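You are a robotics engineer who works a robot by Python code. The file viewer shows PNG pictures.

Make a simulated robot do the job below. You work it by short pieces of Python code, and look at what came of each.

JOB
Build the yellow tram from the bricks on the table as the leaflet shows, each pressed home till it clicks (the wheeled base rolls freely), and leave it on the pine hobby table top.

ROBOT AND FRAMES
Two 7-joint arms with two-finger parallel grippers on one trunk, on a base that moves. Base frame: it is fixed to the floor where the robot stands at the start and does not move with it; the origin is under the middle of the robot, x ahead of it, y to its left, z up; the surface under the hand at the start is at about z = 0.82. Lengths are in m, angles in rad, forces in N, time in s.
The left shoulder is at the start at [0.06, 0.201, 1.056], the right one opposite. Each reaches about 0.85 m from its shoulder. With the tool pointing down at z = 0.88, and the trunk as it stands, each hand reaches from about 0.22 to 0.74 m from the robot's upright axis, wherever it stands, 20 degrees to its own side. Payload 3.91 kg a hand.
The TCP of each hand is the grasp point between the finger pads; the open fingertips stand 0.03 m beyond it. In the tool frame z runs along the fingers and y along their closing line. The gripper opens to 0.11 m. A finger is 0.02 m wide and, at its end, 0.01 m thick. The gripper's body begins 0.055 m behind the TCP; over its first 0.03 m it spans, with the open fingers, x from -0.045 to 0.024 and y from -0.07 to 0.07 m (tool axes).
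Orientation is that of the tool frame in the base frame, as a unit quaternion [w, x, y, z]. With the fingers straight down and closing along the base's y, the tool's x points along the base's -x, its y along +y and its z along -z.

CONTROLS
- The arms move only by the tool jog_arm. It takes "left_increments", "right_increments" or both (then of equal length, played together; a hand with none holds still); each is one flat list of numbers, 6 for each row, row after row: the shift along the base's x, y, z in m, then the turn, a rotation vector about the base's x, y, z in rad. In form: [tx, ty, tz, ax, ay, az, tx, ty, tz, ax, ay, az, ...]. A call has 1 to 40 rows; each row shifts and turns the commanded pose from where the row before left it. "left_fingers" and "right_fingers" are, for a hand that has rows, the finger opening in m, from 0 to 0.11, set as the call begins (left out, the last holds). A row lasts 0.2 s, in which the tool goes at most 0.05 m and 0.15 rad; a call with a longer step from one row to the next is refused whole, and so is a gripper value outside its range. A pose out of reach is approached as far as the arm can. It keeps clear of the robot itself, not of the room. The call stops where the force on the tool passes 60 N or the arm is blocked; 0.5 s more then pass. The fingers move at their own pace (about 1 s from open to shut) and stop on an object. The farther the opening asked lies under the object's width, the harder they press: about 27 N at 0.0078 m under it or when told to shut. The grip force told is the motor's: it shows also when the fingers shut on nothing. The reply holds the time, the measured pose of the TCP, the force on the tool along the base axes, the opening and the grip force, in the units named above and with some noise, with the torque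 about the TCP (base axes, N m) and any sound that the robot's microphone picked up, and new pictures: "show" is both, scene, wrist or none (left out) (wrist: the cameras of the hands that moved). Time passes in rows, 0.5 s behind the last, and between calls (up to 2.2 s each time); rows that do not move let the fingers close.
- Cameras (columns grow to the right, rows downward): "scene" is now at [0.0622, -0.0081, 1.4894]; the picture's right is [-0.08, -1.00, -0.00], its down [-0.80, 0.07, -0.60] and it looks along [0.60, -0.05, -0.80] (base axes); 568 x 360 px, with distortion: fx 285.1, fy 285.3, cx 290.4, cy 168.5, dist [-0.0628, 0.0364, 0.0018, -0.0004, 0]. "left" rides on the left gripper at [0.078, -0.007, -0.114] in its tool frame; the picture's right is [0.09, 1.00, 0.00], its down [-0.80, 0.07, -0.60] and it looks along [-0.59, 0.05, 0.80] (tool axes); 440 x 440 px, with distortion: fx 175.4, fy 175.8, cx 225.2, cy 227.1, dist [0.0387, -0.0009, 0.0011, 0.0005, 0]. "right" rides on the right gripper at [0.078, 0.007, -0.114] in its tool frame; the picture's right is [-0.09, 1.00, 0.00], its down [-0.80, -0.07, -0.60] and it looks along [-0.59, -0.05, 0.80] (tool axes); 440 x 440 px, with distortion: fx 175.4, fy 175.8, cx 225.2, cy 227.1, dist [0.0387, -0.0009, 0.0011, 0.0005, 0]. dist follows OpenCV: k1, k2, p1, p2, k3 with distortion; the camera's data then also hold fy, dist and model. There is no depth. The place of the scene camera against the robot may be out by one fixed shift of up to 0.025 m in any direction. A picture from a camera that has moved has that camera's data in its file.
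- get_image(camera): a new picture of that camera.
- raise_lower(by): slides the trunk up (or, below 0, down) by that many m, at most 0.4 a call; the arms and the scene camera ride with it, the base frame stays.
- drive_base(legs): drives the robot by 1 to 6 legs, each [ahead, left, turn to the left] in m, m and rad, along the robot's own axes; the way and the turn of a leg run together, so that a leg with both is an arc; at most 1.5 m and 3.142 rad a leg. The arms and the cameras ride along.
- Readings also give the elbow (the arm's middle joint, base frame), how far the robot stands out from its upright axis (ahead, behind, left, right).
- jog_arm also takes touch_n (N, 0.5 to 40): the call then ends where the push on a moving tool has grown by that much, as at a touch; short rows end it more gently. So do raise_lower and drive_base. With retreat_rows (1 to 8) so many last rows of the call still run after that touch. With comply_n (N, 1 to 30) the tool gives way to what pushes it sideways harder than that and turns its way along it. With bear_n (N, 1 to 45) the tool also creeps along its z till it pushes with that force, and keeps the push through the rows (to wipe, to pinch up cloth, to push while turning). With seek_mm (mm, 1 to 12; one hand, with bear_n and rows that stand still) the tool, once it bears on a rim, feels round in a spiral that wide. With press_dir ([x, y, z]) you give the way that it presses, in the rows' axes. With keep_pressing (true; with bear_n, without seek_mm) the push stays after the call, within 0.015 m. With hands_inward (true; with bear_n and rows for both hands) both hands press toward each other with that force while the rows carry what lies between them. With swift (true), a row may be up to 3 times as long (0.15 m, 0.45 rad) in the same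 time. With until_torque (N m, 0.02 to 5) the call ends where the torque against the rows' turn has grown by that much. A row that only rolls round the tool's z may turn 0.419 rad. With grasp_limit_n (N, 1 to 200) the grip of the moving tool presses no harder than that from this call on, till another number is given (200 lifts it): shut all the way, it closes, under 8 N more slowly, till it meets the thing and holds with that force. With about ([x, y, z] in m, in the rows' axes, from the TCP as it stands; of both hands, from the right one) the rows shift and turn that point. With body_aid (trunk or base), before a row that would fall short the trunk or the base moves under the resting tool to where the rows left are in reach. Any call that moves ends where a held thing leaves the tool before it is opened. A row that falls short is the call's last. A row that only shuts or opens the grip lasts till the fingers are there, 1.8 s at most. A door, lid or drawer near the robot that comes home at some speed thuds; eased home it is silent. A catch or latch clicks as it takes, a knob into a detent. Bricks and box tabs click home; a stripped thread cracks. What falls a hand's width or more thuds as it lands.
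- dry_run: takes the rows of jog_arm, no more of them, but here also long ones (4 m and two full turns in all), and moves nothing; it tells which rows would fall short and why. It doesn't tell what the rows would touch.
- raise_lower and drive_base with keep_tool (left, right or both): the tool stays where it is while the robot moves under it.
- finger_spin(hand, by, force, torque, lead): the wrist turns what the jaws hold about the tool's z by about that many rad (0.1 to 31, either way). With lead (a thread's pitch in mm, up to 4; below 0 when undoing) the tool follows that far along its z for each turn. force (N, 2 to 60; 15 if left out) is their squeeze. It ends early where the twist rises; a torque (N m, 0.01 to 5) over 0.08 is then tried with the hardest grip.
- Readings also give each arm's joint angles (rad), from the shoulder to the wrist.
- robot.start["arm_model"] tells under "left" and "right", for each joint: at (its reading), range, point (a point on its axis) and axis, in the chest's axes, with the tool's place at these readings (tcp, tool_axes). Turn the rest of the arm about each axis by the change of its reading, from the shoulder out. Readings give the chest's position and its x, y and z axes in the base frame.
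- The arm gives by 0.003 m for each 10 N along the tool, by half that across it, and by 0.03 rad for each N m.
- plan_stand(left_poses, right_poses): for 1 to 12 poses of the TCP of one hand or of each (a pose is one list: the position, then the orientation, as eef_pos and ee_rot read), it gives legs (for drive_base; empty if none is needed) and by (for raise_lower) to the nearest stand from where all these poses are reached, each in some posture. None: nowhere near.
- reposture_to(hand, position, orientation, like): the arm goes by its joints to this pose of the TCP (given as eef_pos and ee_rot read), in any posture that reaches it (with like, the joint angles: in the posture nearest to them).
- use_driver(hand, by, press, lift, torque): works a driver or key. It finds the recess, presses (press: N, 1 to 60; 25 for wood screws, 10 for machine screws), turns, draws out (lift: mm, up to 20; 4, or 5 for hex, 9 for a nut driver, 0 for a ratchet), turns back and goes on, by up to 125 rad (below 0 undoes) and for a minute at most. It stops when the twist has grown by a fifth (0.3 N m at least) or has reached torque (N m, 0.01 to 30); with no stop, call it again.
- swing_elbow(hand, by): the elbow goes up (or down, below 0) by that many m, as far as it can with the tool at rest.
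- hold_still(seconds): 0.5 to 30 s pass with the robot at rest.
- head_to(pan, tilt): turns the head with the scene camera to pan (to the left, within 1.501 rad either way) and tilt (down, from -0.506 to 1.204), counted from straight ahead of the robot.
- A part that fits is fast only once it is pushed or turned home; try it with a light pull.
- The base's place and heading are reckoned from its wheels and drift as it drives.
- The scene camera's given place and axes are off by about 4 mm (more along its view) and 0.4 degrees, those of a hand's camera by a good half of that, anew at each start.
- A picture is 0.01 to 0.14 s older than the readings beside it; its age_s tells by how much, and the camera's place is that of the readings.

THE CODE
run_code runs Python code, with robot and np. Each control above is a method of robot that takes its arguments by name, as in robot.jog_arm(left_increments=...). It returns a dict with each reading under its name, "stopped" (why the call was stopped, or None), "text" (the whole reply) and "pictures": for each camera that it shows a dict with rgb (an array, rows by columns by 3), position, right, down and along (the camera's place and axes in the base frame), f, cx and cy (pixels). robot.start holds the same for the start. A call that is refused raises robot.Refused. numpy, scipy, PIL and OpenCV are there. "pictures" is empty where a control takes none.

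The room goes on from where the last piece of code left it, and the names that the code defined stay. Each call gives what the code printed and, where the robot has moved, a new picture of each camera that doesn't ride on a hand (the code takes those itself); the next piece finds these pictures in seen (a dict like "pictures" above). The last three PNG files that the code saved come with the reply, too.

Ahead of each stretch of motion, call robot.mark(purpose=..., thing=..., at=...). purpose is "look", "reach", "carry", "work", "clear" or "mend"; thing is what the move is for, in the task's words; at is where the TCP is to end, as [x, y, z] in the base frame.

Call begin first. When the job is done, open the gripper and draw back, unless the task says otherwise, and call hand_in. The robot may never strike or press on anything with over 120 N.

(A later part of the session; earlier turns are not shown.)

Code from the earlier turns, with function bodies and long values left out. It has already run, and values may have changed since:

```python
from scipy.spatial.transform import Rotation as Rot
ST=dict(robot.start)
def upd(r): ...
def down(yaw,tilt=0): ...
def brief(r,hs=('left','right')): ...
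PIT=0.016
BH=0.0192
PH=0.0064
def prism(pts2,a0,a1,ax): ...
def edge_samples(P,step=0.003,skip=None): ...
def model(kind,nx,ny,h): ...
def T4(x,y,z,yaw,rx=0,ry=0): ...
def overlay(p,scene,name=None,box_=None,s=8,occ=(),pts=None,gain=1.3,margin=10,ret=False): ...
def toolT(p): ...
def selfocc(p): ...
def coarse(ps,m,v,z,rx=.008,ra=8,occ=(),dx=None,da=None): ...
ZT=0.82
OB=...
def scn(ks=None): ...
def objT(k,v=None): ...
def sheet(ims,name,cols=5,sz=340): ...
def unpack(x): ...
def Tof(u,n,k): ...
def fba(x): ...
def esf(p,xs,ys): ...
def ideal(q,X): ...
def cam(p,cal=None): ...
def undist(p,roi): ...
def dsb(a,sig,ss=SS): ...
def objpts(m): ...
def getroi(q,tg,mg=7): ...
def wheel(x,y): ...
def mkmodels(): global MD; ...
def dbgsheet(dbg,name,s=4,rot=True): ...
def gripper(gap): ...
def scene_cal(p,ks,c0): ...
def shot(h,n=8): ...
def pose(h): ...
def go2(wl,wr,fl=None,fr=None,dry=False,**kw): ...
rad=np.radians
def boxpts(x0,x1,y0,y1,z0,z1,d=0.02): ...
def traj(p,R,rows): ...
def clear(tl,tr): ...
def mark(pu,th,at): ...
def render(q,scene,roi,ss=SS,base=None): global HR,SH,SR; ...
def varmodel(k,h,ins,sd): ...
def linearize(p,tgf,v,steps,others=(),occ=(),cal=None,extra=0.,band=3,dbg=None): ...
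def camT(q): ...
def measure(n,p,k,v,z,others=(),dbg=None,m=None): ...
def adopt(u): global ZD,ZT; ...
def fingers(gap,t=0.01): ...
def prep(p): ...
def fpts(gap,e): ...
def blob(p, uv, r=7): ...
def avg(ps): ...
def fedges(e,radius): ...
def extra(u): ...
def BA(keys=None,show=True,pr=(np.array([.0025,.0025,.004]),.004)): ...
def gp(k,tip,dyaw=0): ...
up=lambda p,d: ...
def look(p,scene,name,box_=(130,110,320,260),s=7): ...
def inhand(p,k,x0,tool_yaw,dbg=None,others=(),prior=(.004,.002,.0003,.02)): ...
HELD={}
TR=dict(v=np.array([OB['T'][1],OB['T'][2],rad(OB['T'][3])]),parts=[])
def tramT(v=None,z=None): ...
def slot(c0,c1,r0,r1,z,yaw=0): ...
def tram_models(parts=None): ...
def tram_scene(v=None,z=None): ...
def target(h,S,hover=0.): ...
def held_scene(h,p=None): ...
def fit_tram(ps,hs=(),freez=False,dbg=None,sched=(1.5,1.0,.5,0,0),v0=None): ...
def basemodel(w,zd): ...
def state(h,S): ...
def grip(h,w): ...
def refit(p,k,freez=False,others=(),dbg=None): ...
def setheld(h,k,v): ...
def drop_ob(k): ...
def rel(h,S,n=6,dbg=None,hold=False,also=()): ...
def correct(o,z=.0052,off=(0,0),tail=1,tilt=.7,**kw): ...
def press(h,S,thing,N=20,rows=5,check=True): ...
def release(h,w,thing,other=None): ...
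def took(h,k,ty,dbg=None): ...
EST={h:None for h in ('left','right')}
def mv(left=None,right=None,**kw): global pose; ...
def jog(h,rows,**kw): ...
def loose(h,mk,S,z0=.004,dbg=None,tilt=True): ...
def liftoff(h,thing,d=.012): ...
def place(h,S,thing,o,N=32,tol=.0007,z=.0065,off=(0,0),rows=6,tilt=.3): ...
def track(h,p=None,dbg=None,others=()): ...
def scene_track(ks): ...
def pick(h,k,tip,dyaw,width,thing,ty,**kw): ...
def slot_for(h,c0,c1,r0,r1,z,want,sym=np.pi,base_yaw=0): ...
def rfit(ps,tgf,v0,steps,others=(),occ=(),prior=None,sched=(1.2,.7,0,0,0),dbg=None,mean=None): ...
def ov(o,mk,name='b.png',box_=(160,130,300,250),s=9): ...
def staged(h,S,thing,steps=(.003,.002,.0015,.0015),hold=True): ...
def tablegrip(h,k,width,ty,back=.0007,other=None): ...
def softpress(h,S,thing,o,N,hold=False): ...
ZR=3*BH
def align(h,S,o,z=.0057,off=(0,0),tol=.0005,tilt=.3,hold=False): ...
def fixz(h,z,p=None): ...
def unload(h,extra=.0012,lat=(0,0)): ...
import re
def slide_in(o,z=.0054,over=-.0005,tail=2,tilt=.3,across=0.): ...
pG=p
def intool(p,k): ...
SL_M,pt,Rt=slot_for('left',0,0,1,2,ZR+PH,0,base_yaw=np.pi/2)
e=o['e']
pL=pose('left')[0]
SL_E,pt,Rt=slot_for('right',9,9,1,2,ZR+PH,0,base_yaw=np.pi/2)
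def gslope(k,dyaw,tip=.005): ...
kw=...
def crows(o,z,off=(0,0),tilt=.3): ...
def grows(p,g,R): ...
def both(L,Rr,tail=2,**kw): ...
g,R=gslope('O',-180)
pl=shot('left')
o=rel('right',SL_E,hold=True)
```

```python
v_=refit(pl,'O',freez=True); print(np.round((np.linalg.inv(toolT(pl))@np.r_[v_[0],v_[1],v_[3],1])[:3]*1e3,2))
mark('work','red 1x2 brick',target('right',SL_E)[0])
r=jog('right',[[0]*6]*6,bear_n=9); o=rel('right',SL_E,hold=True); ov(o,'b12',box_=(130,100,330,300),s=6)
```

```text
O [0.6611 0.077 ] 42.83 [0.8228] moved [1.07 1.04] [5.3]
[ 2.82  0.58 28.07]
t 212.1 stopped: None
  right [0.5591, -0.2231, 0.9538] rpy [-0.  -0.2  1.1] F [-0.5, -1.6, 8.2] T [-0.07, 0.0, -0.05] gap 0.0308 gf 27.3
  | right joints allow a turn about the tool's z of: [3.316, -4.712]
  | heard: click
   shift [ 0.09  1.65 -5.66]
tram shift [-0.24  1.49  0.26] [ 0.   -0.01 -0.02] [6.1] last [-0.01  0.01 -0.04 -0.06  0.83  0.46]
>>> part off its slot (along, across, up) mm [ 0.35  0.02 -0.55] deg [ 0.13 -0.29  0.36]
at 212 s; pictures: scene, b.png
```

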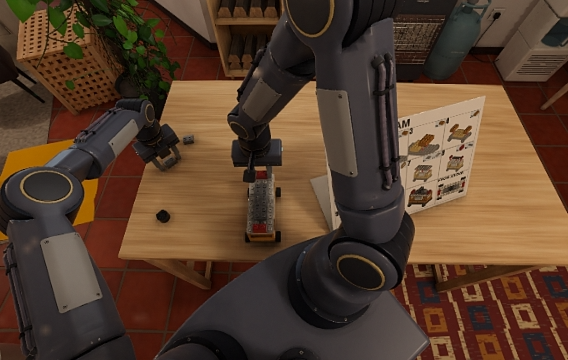

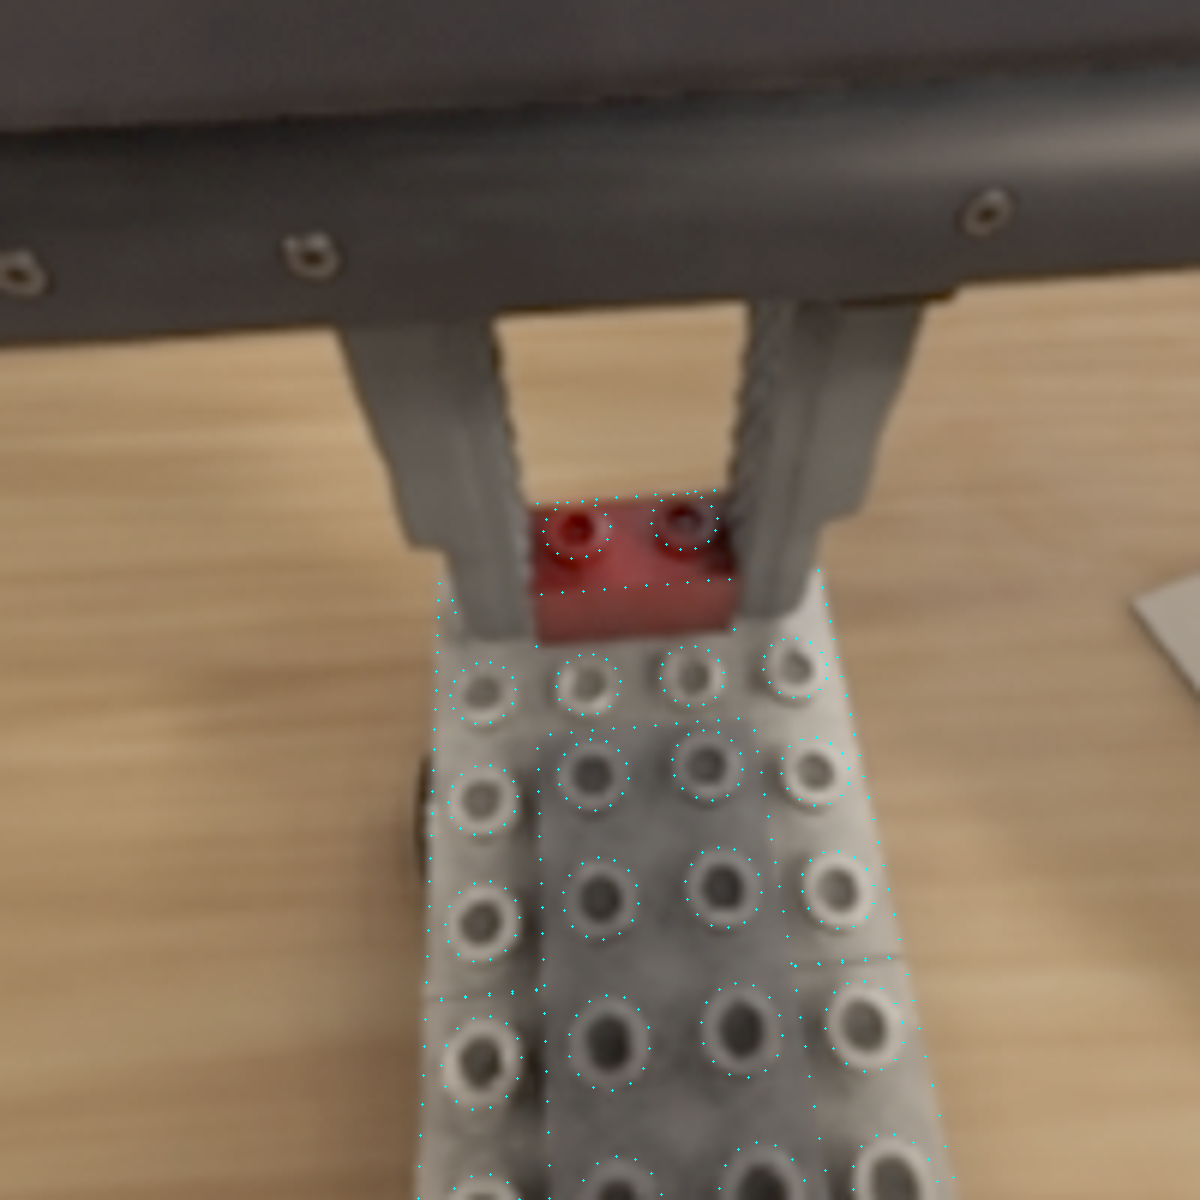

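```python
TR['parts'].append(('b12',SL_E)); HELD.pop('right')
for i in range(3):
    pl=shot('left'); print(np.round(toolT(pl)[:3,3],4))
print(ST['left_wrist_force'],pose('left')[0])
refit(pl,'O'); print(np.round(intool(pl,'O')*1e3,2)); look(pl,scn('O'),'a.png',box_=(170,130,280,230),s=11)
```

```text
[0.6586 0.0753 0.8513]
[0.6586 0.0753 0.8513]
[0.6586 0.0753 0.8513]
[0.0, -0.7, 0.0] [0.65856555 0.07533832 0.85131215]
O [0.6599 0.0757] 42.78 [] moved [-0.15 -0.27] [5.3]
[ 1.24  0.56 31.95]
at 212 s; pictures: a.png
```

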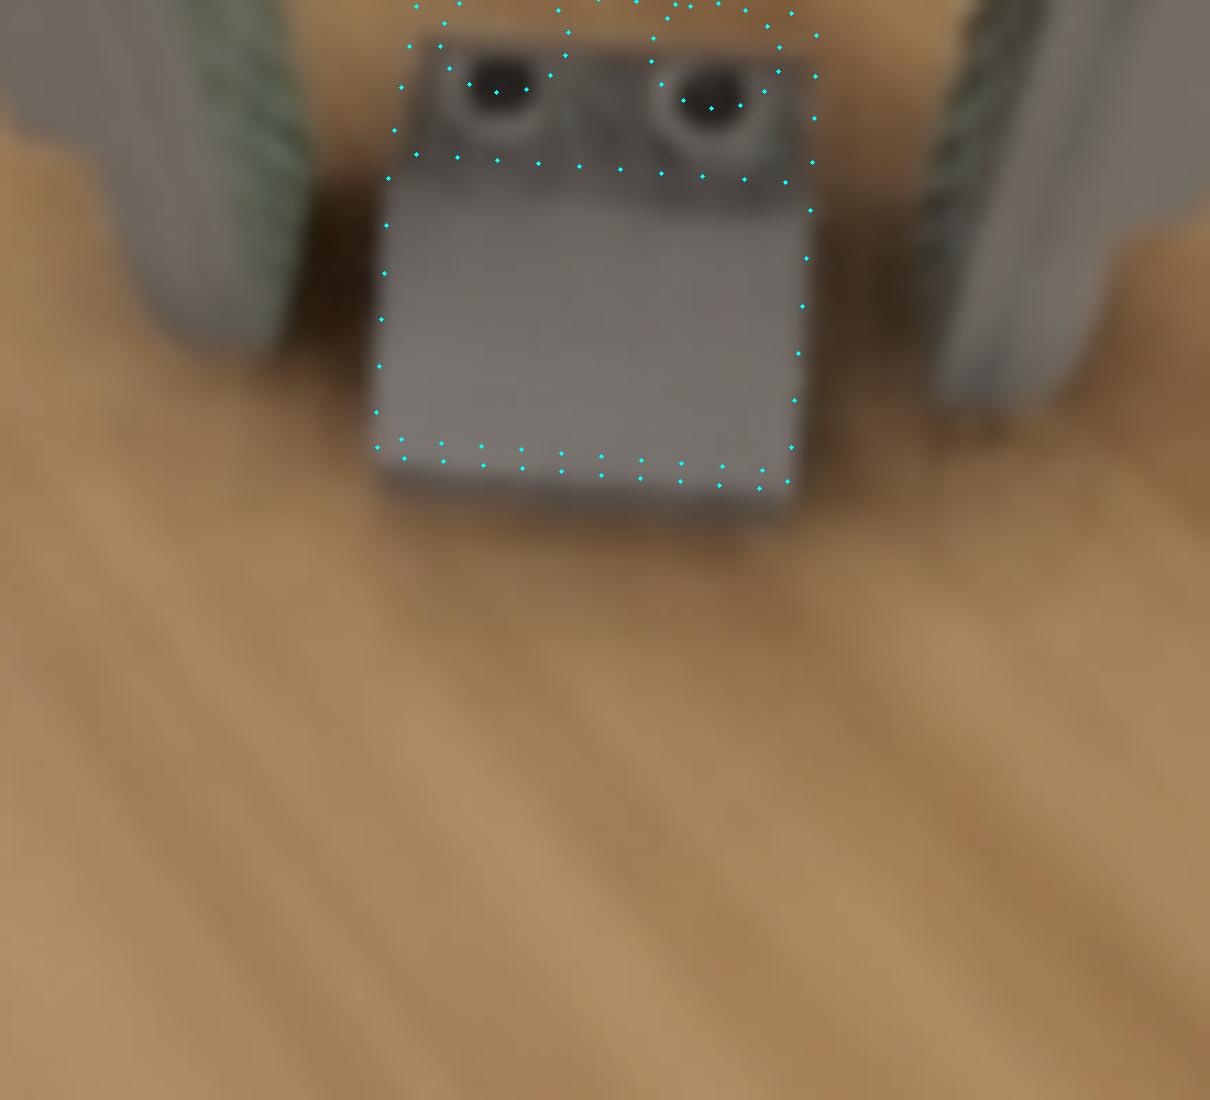

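```python
Tl=toolT(pl)
F_=lambda v:T4(v[0],v[1],v[2],0)@T4(0,0,0,0,0,np.pi)@T4(0,0,0,v[3])
v_,inf=rfit([pl],lambda v:[(MD['slope'],Tl@F_(v))],np.r_[.0036,.0004,.034,np.pi],[3e-4,3e-4,5e-4,.008],prior=(.004,.002,.003,.05),sched=(.7,0,0,0))
print(np.round(v_[:3]*1e3,2),np.degrees(v_[3]),inf['rms'])
overlay(pl,[(MD['slope'],Tl@F_(v_))],'a.png',(170,130,280,240),10,occ=selfocc(pl),gain=1.5)
```

```text
[ 2.78  0.53 34.83] 179.57940115876326 [3.9]
at 212 s; pictures: a.png
```

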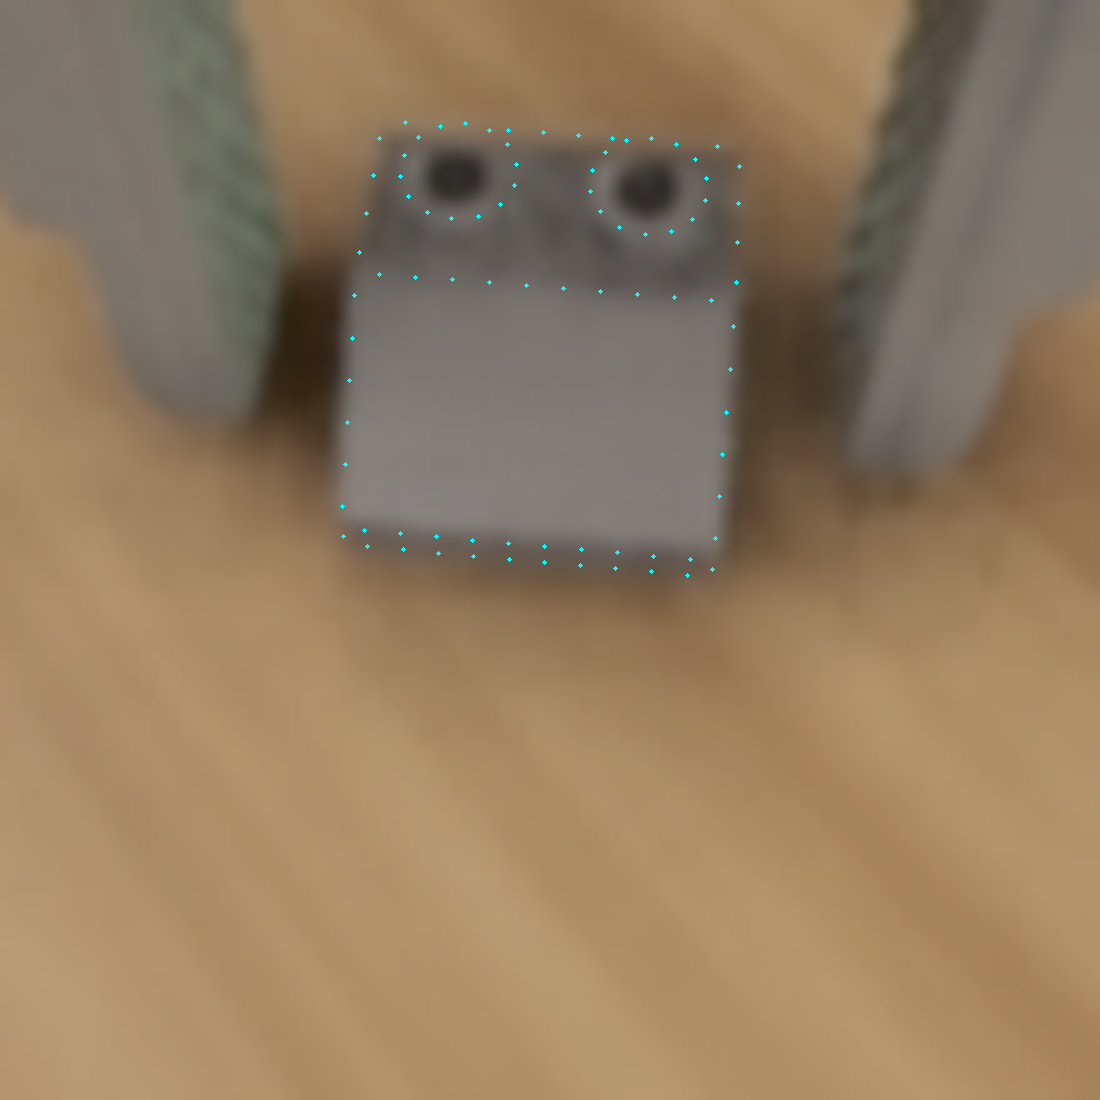

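```python
mark('reach','grey slope',pose('left')[0])
F=ST['right_wrist_force'][2]
r=upd(robot.jog_arm(left_increments=[0.]*18,right_increments=[0,0,float(F*.0003),0,0,0]+[0.]*12,left_fingers=.02,right_fingers=.05)); brief(r)
pl=shot('left')
def mkslope(lip):
    m_=model('slope',2,2,BH); a=PIT-1e-4
    m_['parts']=[prism([(-a,0),(a,0),(a,lip),(0,BH),(-a,BH)],-a,a,'y')]; m_['S']=np.array(edge_samples(m_['parts'][0])); return m_
Tl=toolT(pl)
for lip in (.0034,.0042,.005,.0058,.0064):
    m_=mkslope(lip)
    w_,inf=rfit([pl],lambda v:[(m_,Tl@F_(v))],np.r_[.0028,0,.0348,np.pi],[3e-4,3e-4,5e-4,.008],prior=(.004,.002,.003,.05),sched=(.7,0,0,0))
    print(lip,np.round(w_[:3]*1e3,2),round(np.degrees(w_[3]),2),inf['rms'])
```

```text
t 213.0 stopped: None
  left [0.66, 0.075, 0.8546] rpy [ 2.000e-01 -1.000e-01 -1.369e+02] F [-0.1, 0.0, 0.2] T [-0.03, -0.02, 0.0] gap 0.0309 gf 26.5
  right [0.5586, -0.2234, 0.9539] rpy [-0.  -0.2  1.1] F [-0.7, -0.5, -0.6] T [0.04, -0.03, 0.01] gap 0.0504 gf 0.1
  | left joints allow a turn about the tool's z of: [0.698, -5.76]
  | right joints allow a turn about the tool's z of: [3.316, -4.712]
0.0034 [ 0.42  0.3  38.98] 180.2 [3.1]
0.0042 [ 1.01  0.28 38.2 ] 180.17 [3.1]
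0.005 [ 1.81  0.2  37.09] 180.24 [3.0]
0.0058 [ 2.69  0.15 35.85] 180.06 [2.9]
0.0064 [ 3.2   0.1  35.17] 180.11 [2.8]
at 213 s; pictures: scene
```

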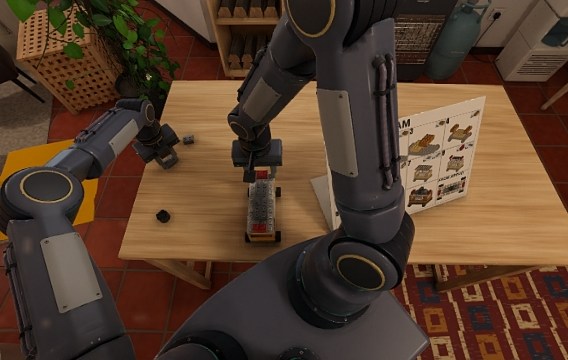

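```python
for lip in (.0034,.005,.0058,.0064,.0072):
    m_=mkslope(lip); out=[]
    for k_,v0 in (('N',[.7487,.0334,rad(14)]),('O',[.6622,.0794,rad(43)])):
        w_,inf=rfit([pG],lambda v:[(m_,T4(v[0],v[1],ZT+.0008,v[2]))],v0,[3e-4,3e-4,.008],sched=(.7,0,0,0)); out.append((np.round(w_,4),inf['rms']))
    print(lip,out)
m_=mkslope(.0064)
a_=overlay(pG,[(m_,T4(*out[0][0][:2],ZT+.0008,out[0][0][2])),(m_,T4(*out[1][0][:2],ZT+.0008,out[1][0][2]))],'a.png',(280,90,440,230),7,occ=selfocc(pG),gain=1.7)
w_,inf=rfit([pl],lambda v:[(m_,Tl@F_(v))],np.r_[.0028,0,.0348,np.pi],[3e-4,3e-4,5e-4,.008],prior=(.004,.002,.003,.05),sched=(.7,0,0,0))
overlay(pl,[(m_,Tl@F_(w_))],'b.png',(180,150,270,240),12,occ=selfocc(pl),gain=1.7)
```

```text
0.0034 [(array([0.7486, 0.033 , 0.2348]), [5.6]), (array([0.6625, 0.0788, 0.7575]), [3.9])]
0.005 [(array([0.7485, 0.0328, 0.2305]), [5.2]), (array([0.6622, 0.0784, 0.7572]), [3.0])]
0.0058 [(array([0.7484, 0.0327, 0.2282]), [5.0]), (array([0.662 , 0.0782, 0.7565]), [2.4])]
0.0064 [(array([0.7483, 0.0326, 0.2253]), [4.8]), (array([0.6619, 0.078 , 0.7537]), [2.1])]
0.0072 [(array([0.7483, 0.0326, 0.2225]), [4.8]), (array([0.6618, 0.0778, 0.7464]), [2.0])]
at 213 s; pictures: a.png, b.png
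```

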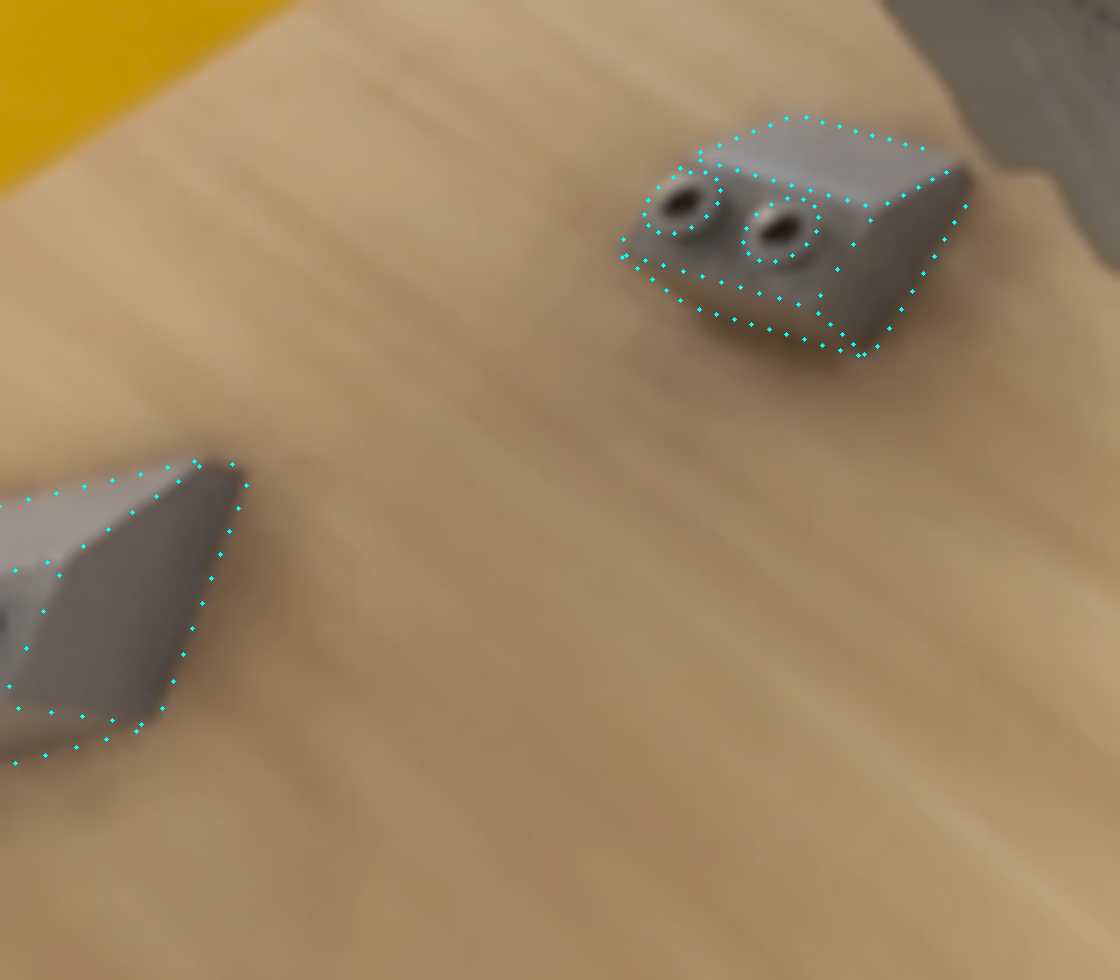

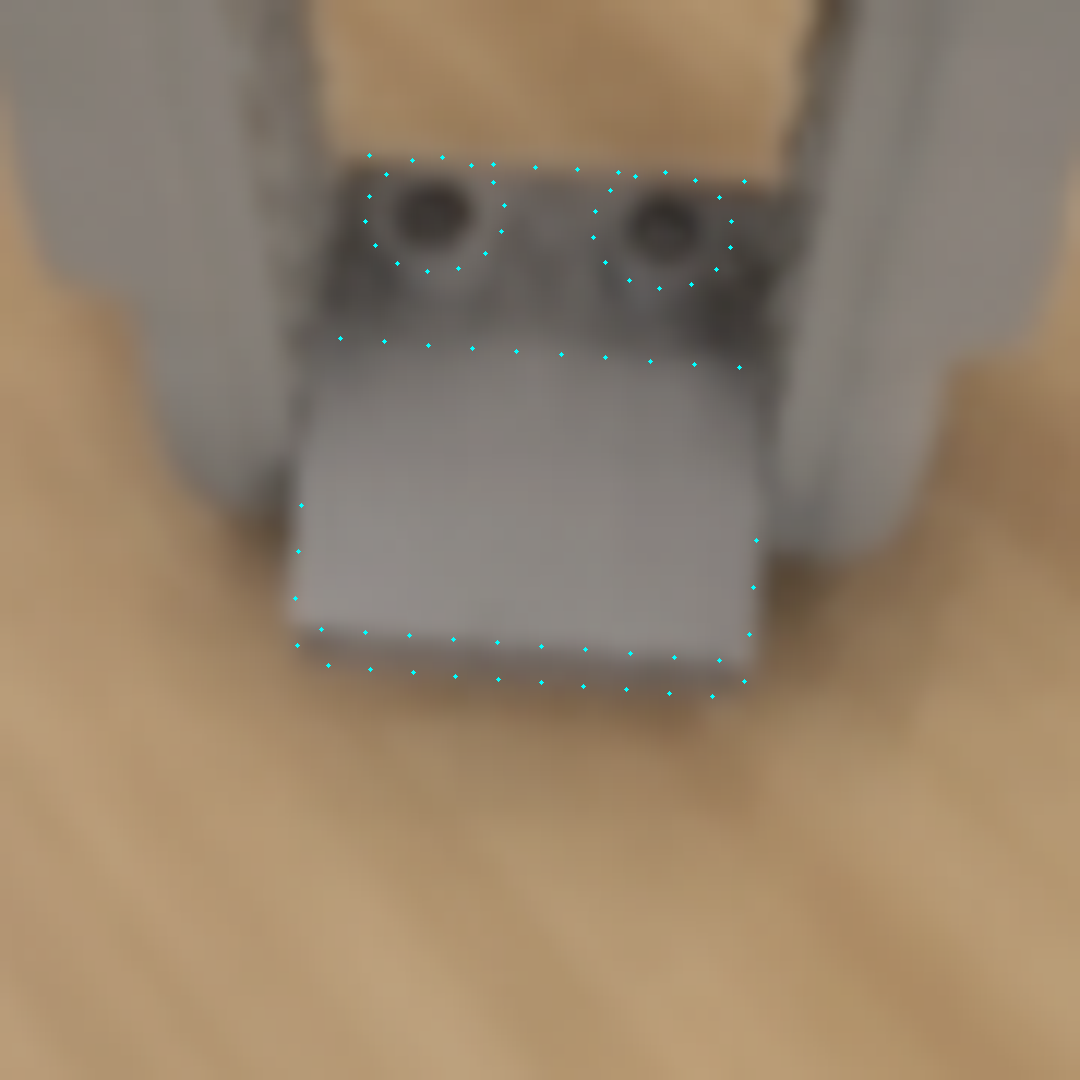

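```python
MD['slope']=mkslope(.0064)
v_,T_=inhand(pl,'O',[.0032,0,.0352],np.pi,prior=(.004,.002,.0005,.02)); HELD['left']=('O',v_,T_); drop_ob('O')
OB['N'][1:]=[.7483,.0326,13.2]
SL_O,pt,Rt=slot_for('left',2,3,1,2,ZR+2*PH,0,sym=2*np.pi,base_yaw=np.pi); print(pt)
EST['left']=EST['right']=None
pL=pose('left')[0]; pR=pose('right')[0]
g,R=gp('F',.006,0)
mark('carry','grey slope',pt)
kw=dict(left=[(up(pL,.03),None),((.58,0,.95),down(rad(-85))),((.475,-.15,.985),down(rad(-18))),(pt+[0,.006,.024],Rt),(pt+[0,0,.012],Rt)],
  right=[(up(pR,.032),None),((.66,-.245,.988),None),((.75,-.30,.985),down(rad(-5))),((.81,-.45,.96),R),(up(g,.04)+[.005,.01,0],R),(up(g,.033),R)],early='right',tail=2)
mv(**kw)
pr=shot('right'); refit(pr,'F'); refit(pr,'F',freez=True); look(pr,scn('F'),'a.png')
o=rel('left',SL_O); ov(o,'slope',box_=(130,70,330,260),s=6)
```

```text
in hand O [ 3.14  0.11 35.3 ] 180.13 sd [0.14 0.05 0.23] [2.8]
[ 0.45770021 -0.22560488  0.95720231]
rows 22 leaflet 0.057 hands 0.137 
t 217.8 stopped: None
  left [0.4608, -0.2251, 0.9694] rpy [0.3 0.3 0.7] F [-0.7, -0.1, -0.6] T [-0.02, -0.01, 0.0] gap 0.0308 gf 27.5
  right [0.7848, -0.5548, 0.8879] rpy [ -0.    0.2 -14.1] F [-0.2, 0.2, -0.1] T [0.03, 0.02, -0.03] gap 0.0504 gf 0.0
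  | left joints allow a turn about the tool's z of: [4.189, -3.316]
  | right joints allow a turn about the tool's z of: [3.665, -3.665]
    left at [ 0.4591 -0.2251  0.9688] err mm [ 1.4  0.6 -0.4] [0.25 0.56 0.14] elbow [0.3003, -0.0906, 1.4053] q [-0.841, 0.918, 0.122, 1.833, -0.461, 0.745, 0.724]
    right at [ 0.7843 -0.5558  0.8883] err mm [ 3.3 -1.4 -0. ] [ 0.17  0.16 -0.1 ] elbow [0.5851, -0.5058, 1.3326] q [0.7, 0.723, -0.283, 1.463, -0.049, 0.702, 0.01]
    arm-leaflet 0.130
    left reads off by mm [ 1.4  0.6 -0.4] deg [0.25 0.56 0.14]
    right reads off by mm [ 3.3 -1.4 -0. ] deg [ 0.17  0.16 -0.1 ]
F [ 0.7821 -0.5547] -14.63 [] moved [ 1.14 -0.27] [3.8]
F [ 0.7831 -0.555 ] -14.96 [0.817] moved [ 0.98 -0.37] [3.8]
tram shift [ 0.33  0.4  -0.07] [ 0.12 -0.07  0.08] [5.5] last [ 0.   -0.01  0.03 -0.06 -0.13  0.03]
in hand O [ 3.42  0.25 34.95] 180.16 sd [0.19 0.04 0.29] [4.0]
>>> part off its slot (along, across, up) mm [ 0.43  0.41 12.04] deg [0.33 0.48 0.06]
at 218 s; pictures: scene, a.png, b.png
```

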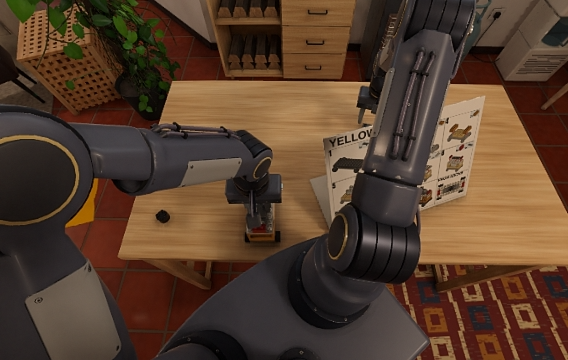

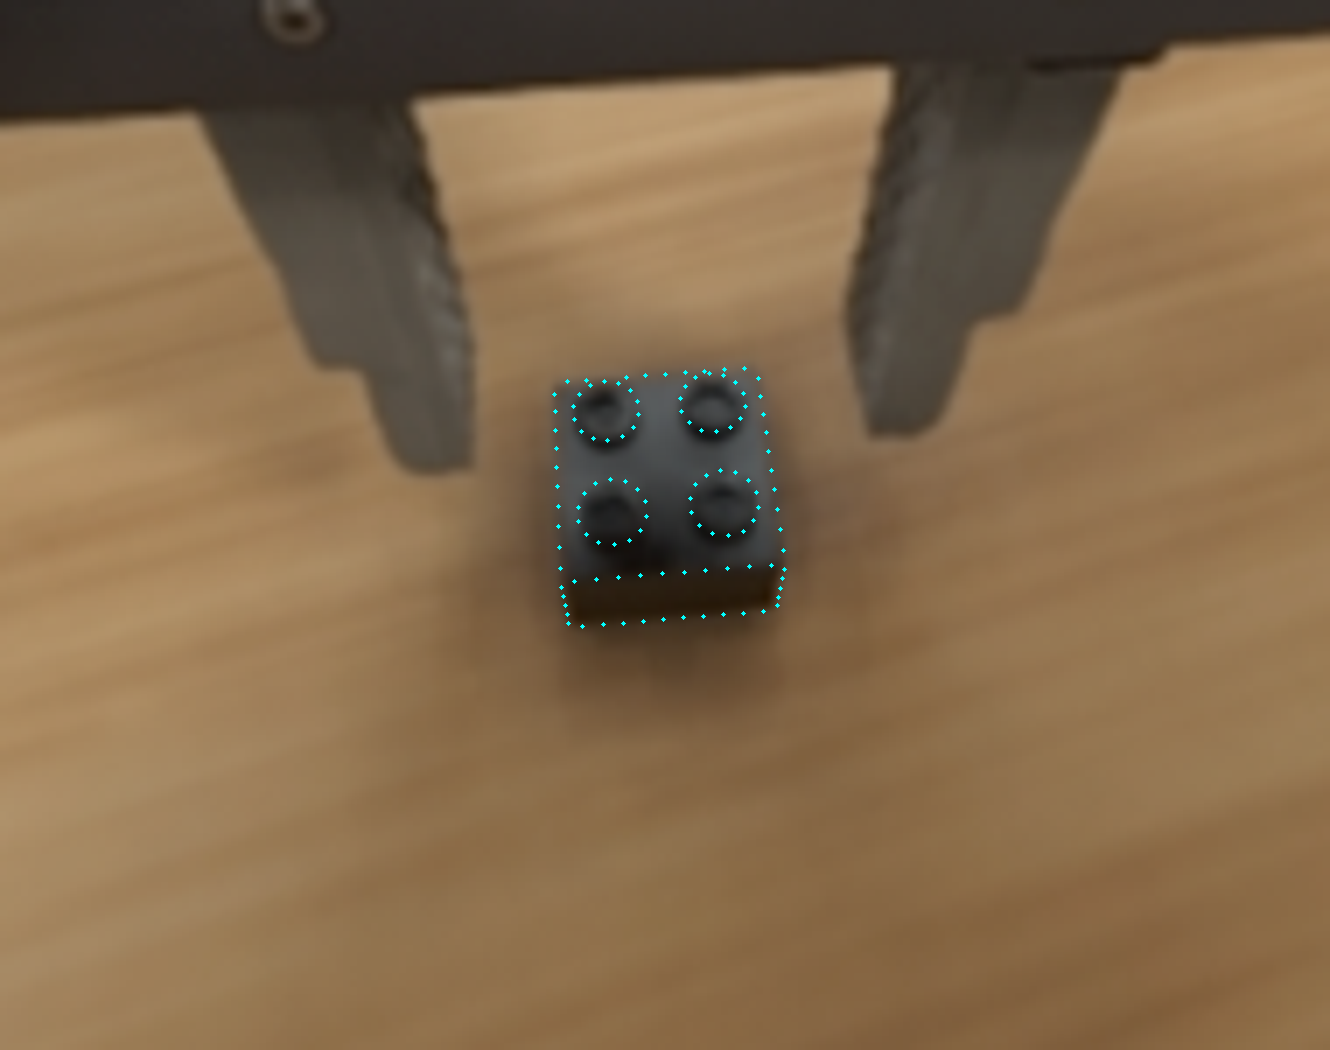

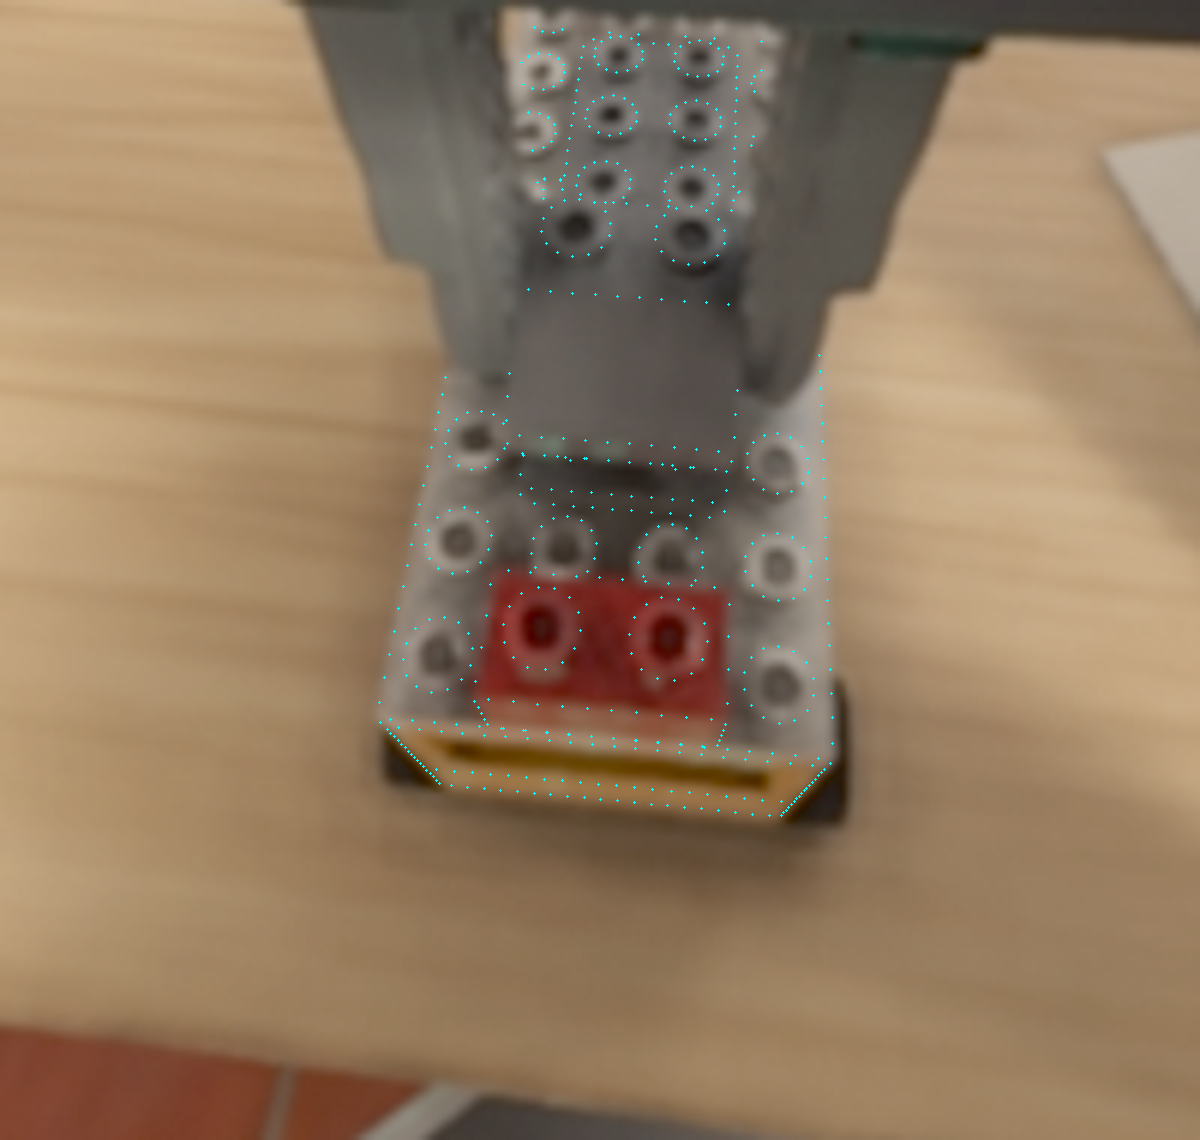

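```python
fixz('left',.0351); o=rel('left',SL_O,hold=True)
OB['F'][1:]=[.7825,-.5548,-14.7]
g,R=gp('F',.006,0)
both(crows(o,.0057,off=(-.0005,0)),grows(pr,g,R))
o=rel('left',SL_O,hold=True)
pr=shot('right'); refit(pr,'F'); print(np.round(intool(pr,'F')*1e3,2))
```

```text
in hand O [ 3.35  0.26 35.09] 180.16 sd [0.05 0.04 0.05] [4.1]
tram shift [ 0.1   0.08 -0.03] [-0.01 -0.07  0.1 ] [5.5] last [-0.   -0.01  0.02 -0.2  -0.18 -0.08]
>>> part off its slot (along, across, up) mm [ 0.49  0.43 11.87] deg [0.32 0.45 0.07]
t 219.1 stopped: None
  left [0.459, -0.2265, 0.9632] rpy [0.3 0.3 0.6] F [-0.1, 0.6, 0.2] T [0.0, 0.01, 0.0] gap 0.0308 gf 26.9
  right [0.7803, -0.553, 0.8545] rpy [ -0.    0.2 -14.7] F [0.6, 0.5, -1.0] T [-0.02, 0.02, -0.04] gap 0.0504 gf 0.0
  | left joints allow a turn about the tool's z of: [4.189, -3.316]
  | right joints allow a turn about the tool's z of: [3.665, -3.665]
tram shift [ 0.12  0.27 -0.72] [-0.02 -0.2   0.19] [5.2] last [ 0.    0.    0.01 -0.19 -0.08 -0.25]
>>> part off its slot (along, across, up) mm [-0.56 -0.34  6.62] deg [ 0.45  0.38 -0.05]
F [ 0.7811 -0.5542] -14.01 [] moved [-1.44  0.58] [4.1]
[-0.9  -0.33 36.  ]
at 219 s; pictures: scene
```

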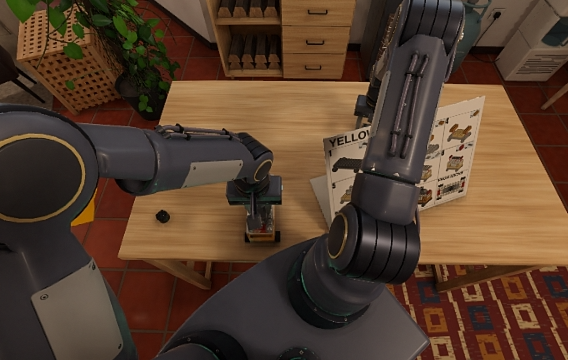

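```python
r=both([np.array([.0002,.0005,-.0016,0,0,0])],[],tail=2,right_fingers=.02)
pr=took('right','F',0); look(pr,held_scene('right',pr),'a.png')
o=rel('left',SL_O,hold=True); e=o['e']
if -.0007<e[0]<.0003 and -.0003<e[1]<.0006:
    mark('work','grey slope',target('left',SL_O)[0])
    r=jog('left',[[0]*6]*5,bear_n=18); o=rel('left',SL_O,hold=True)
ov(o,'slope',box_=(130,70,330,260),s=6)
```

```text
t 220.0 stopped: None
  left [0.4595, -0.225, 0.9619] rpy [0.3 0.3 0.6] F [-0.1, -0.7, 0.1] T [-0.02, 0.02, 0.01] gap 0.0308 gf 26.8
  right [0.7818, -0.5535, 0.8529] rpy [ -0.1   0.1 -14.8] F [0.7, 1.1, 0.0] T [-0.01, 0.01, 0.01] gap 0.0308 gf 27.0
  | left joints allow a turn about the tool's z of: [4.189, -3.316]
  | right joints allow a turn about the tool's z of: [3.665, -3.665]
expected [ 0.8 -0.1 35.3]
in hand F [ 0.1   0.2  34.22] 1.2 sd [0.19 0.06 0.34] [4.3]
tram shift [ 0.59 -0.36  0.27] [ 0.12 -0.12  0.08] [5.5] last [ 0.01 -0.    0.01 -0.21 -0.01 -0.55]
>>> part off its slot (along, across, up) mm [-0.2   0.32  4.89] deg [ 0.4   0.38 -0.1 ]
t 221.1 stopped: None
  left [0.4598, -0.2246, 0.96] rpy [ 0.2 -0.1  0.8] F [-0.4, 2.7, 17.0] T [-0.04, -0.19, 0.03] gap 0.0308 gf 27.2
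  | left joints allow a turn about the tool's z of: [4.189, -3.316]
   shift [ 2.1  -0.49 -2.61]
tram shift [ 2.54 -0.29 -0.61] [-0.06 -0.21  0.05] [5.6] last [-0.02 -0.    0.13 -0.11  0.24 -0.86]
>>> part off its slot (along, across, up) mm [-0.07  0.12  3.12] deg [ 0.25 -0.2   0.01]
at 221 s; pictures: scene, a.png, b.png
```

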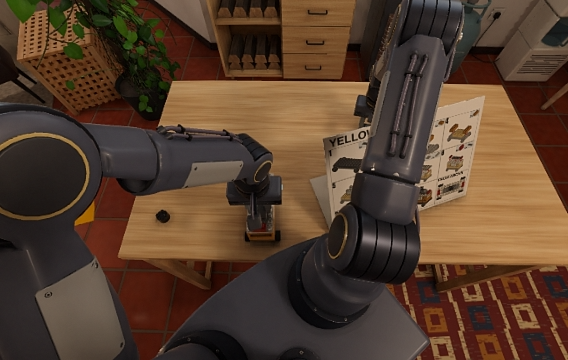

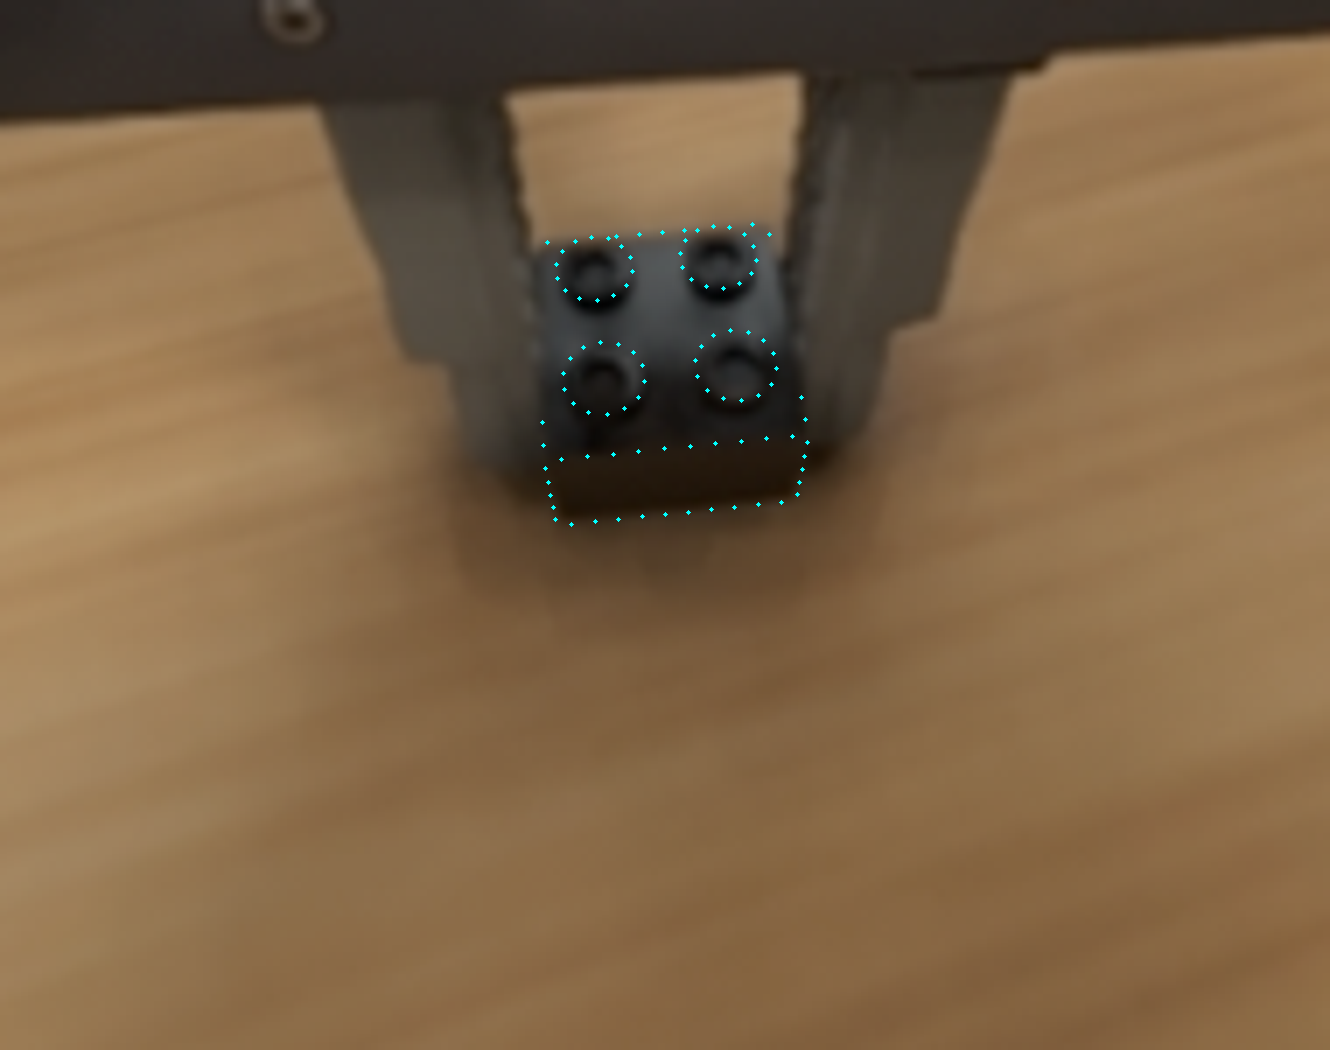

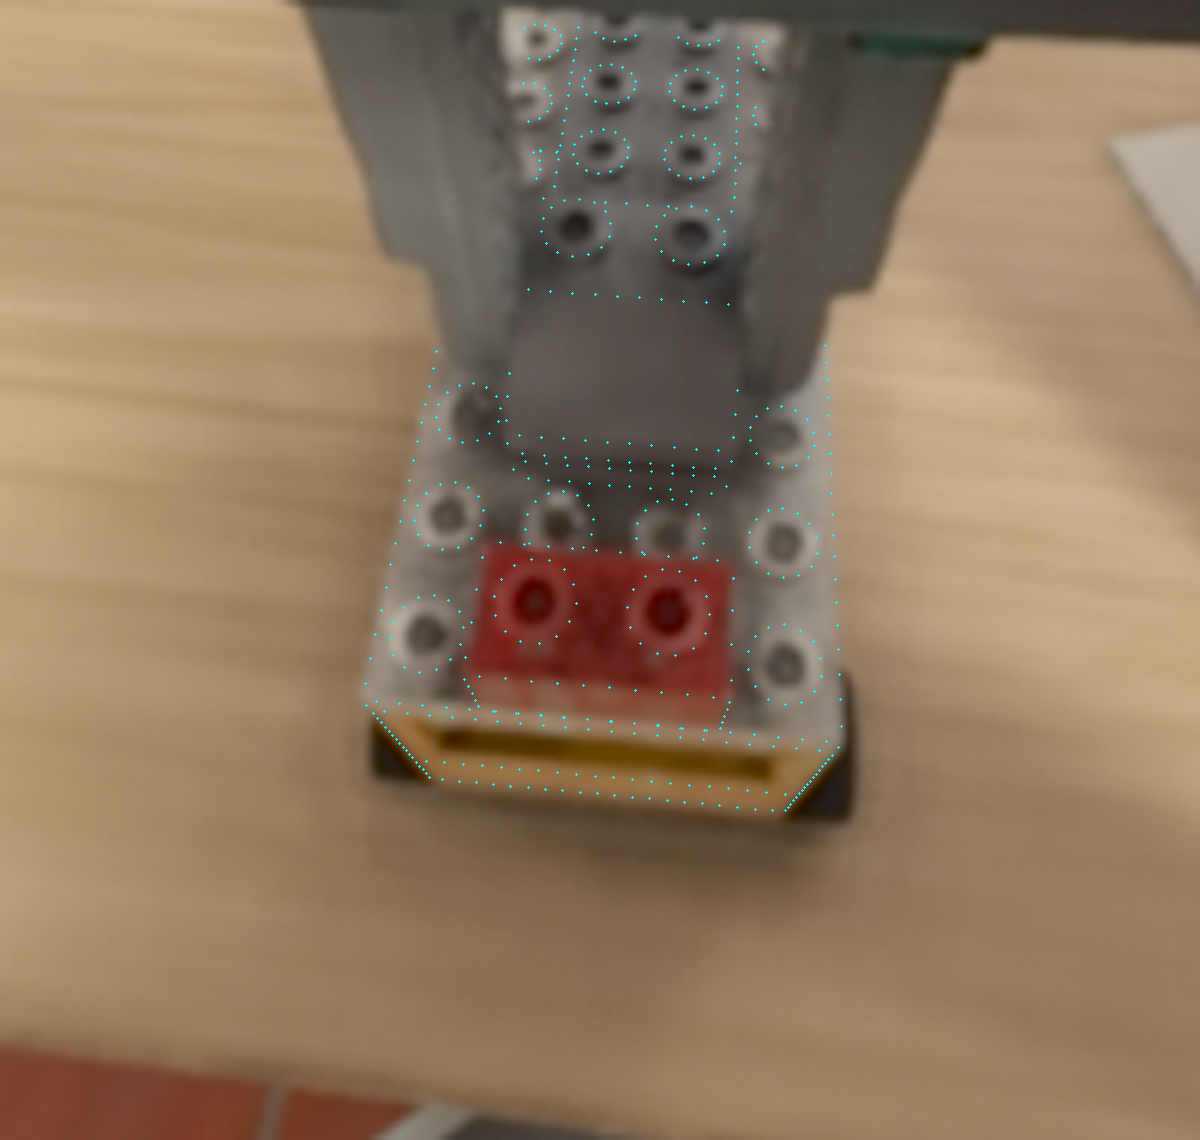

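```python
mark('mend','grey slope',target('left',SL_O)[0])
unload('left',extra=.0016,lat=(.0007,0)); fixz('left',.0342); o=rel('left',SL_O,hold=True)
```

```text
t 222.5 stopped: None
  left [0.46, -0.2256, 0.9599] rpy [ 0.2 -0.   0.8] F [0.4, 0.1, -1.8] T [0.04, -0.02, 0.03] gap 0.0308 gf 26.7
  | left joints allow a turn about the tool's z of: [4.189, -3.316]
   shift [-3.09  0.   -0.45]
in hand O [ 3.93  0.22 34.2 ] 180.18 sd [0.05 0.04 0.05] [2.9]
tram shift [-1.    0.44  4.85] [0.14 0.11 0.13] [10.3] last [-0.04  0.04  0.36 -0.68  1.09 -1.47]
>>> part off its slot (along, across, up) mm [-2.8   0.02 -1.9 ] deg [ 0.05 -0.07 -0.13]
at 223 s; pictures: scene
```

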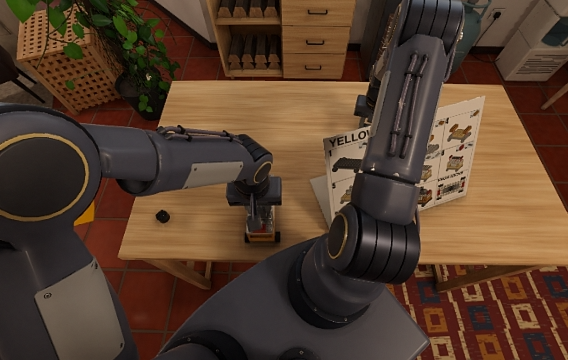

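```python
def rel2(h,S,starts=(0,-.002,.002),hold=True):
    v0=TR['v'].copy(); best=None
    import io,contextlib
    for dx in starts:
        TR['v']=v0+[dx,0,0]; buf=io.StringIO()
        with contextlib.redirect_stdout(buf): o_=rel(h,S,hold=hold)
        rms=float(re.search(r'\] \[([\d.]+)\] last',buf.getvalue()).group(1))
        if best is None or rms<best[0]: best=(rms,o_,TR['v'].copy(),buf.getvalue())
    TR['v']=best[2]; print(best[3],end=''); return best[1]
o=rel2('left',SL_O,(0,-.002,-.004,.002)); ov(o,'slope',box_=(130,70,330,260),s=6)
```

```text
tram shift [-2.73 -0.34 -0.  ] [-0.12 -0.16  0.47] [5.8] last [ 0.   -0.01 -0.02 -0.21  0.09 -0.36]
>>> part off its slot (along, across, up) mm [0.06 0.17 2.96] deg [ 0.31 -0.42 -0.01]
at 223 s; pictures: b.png
```

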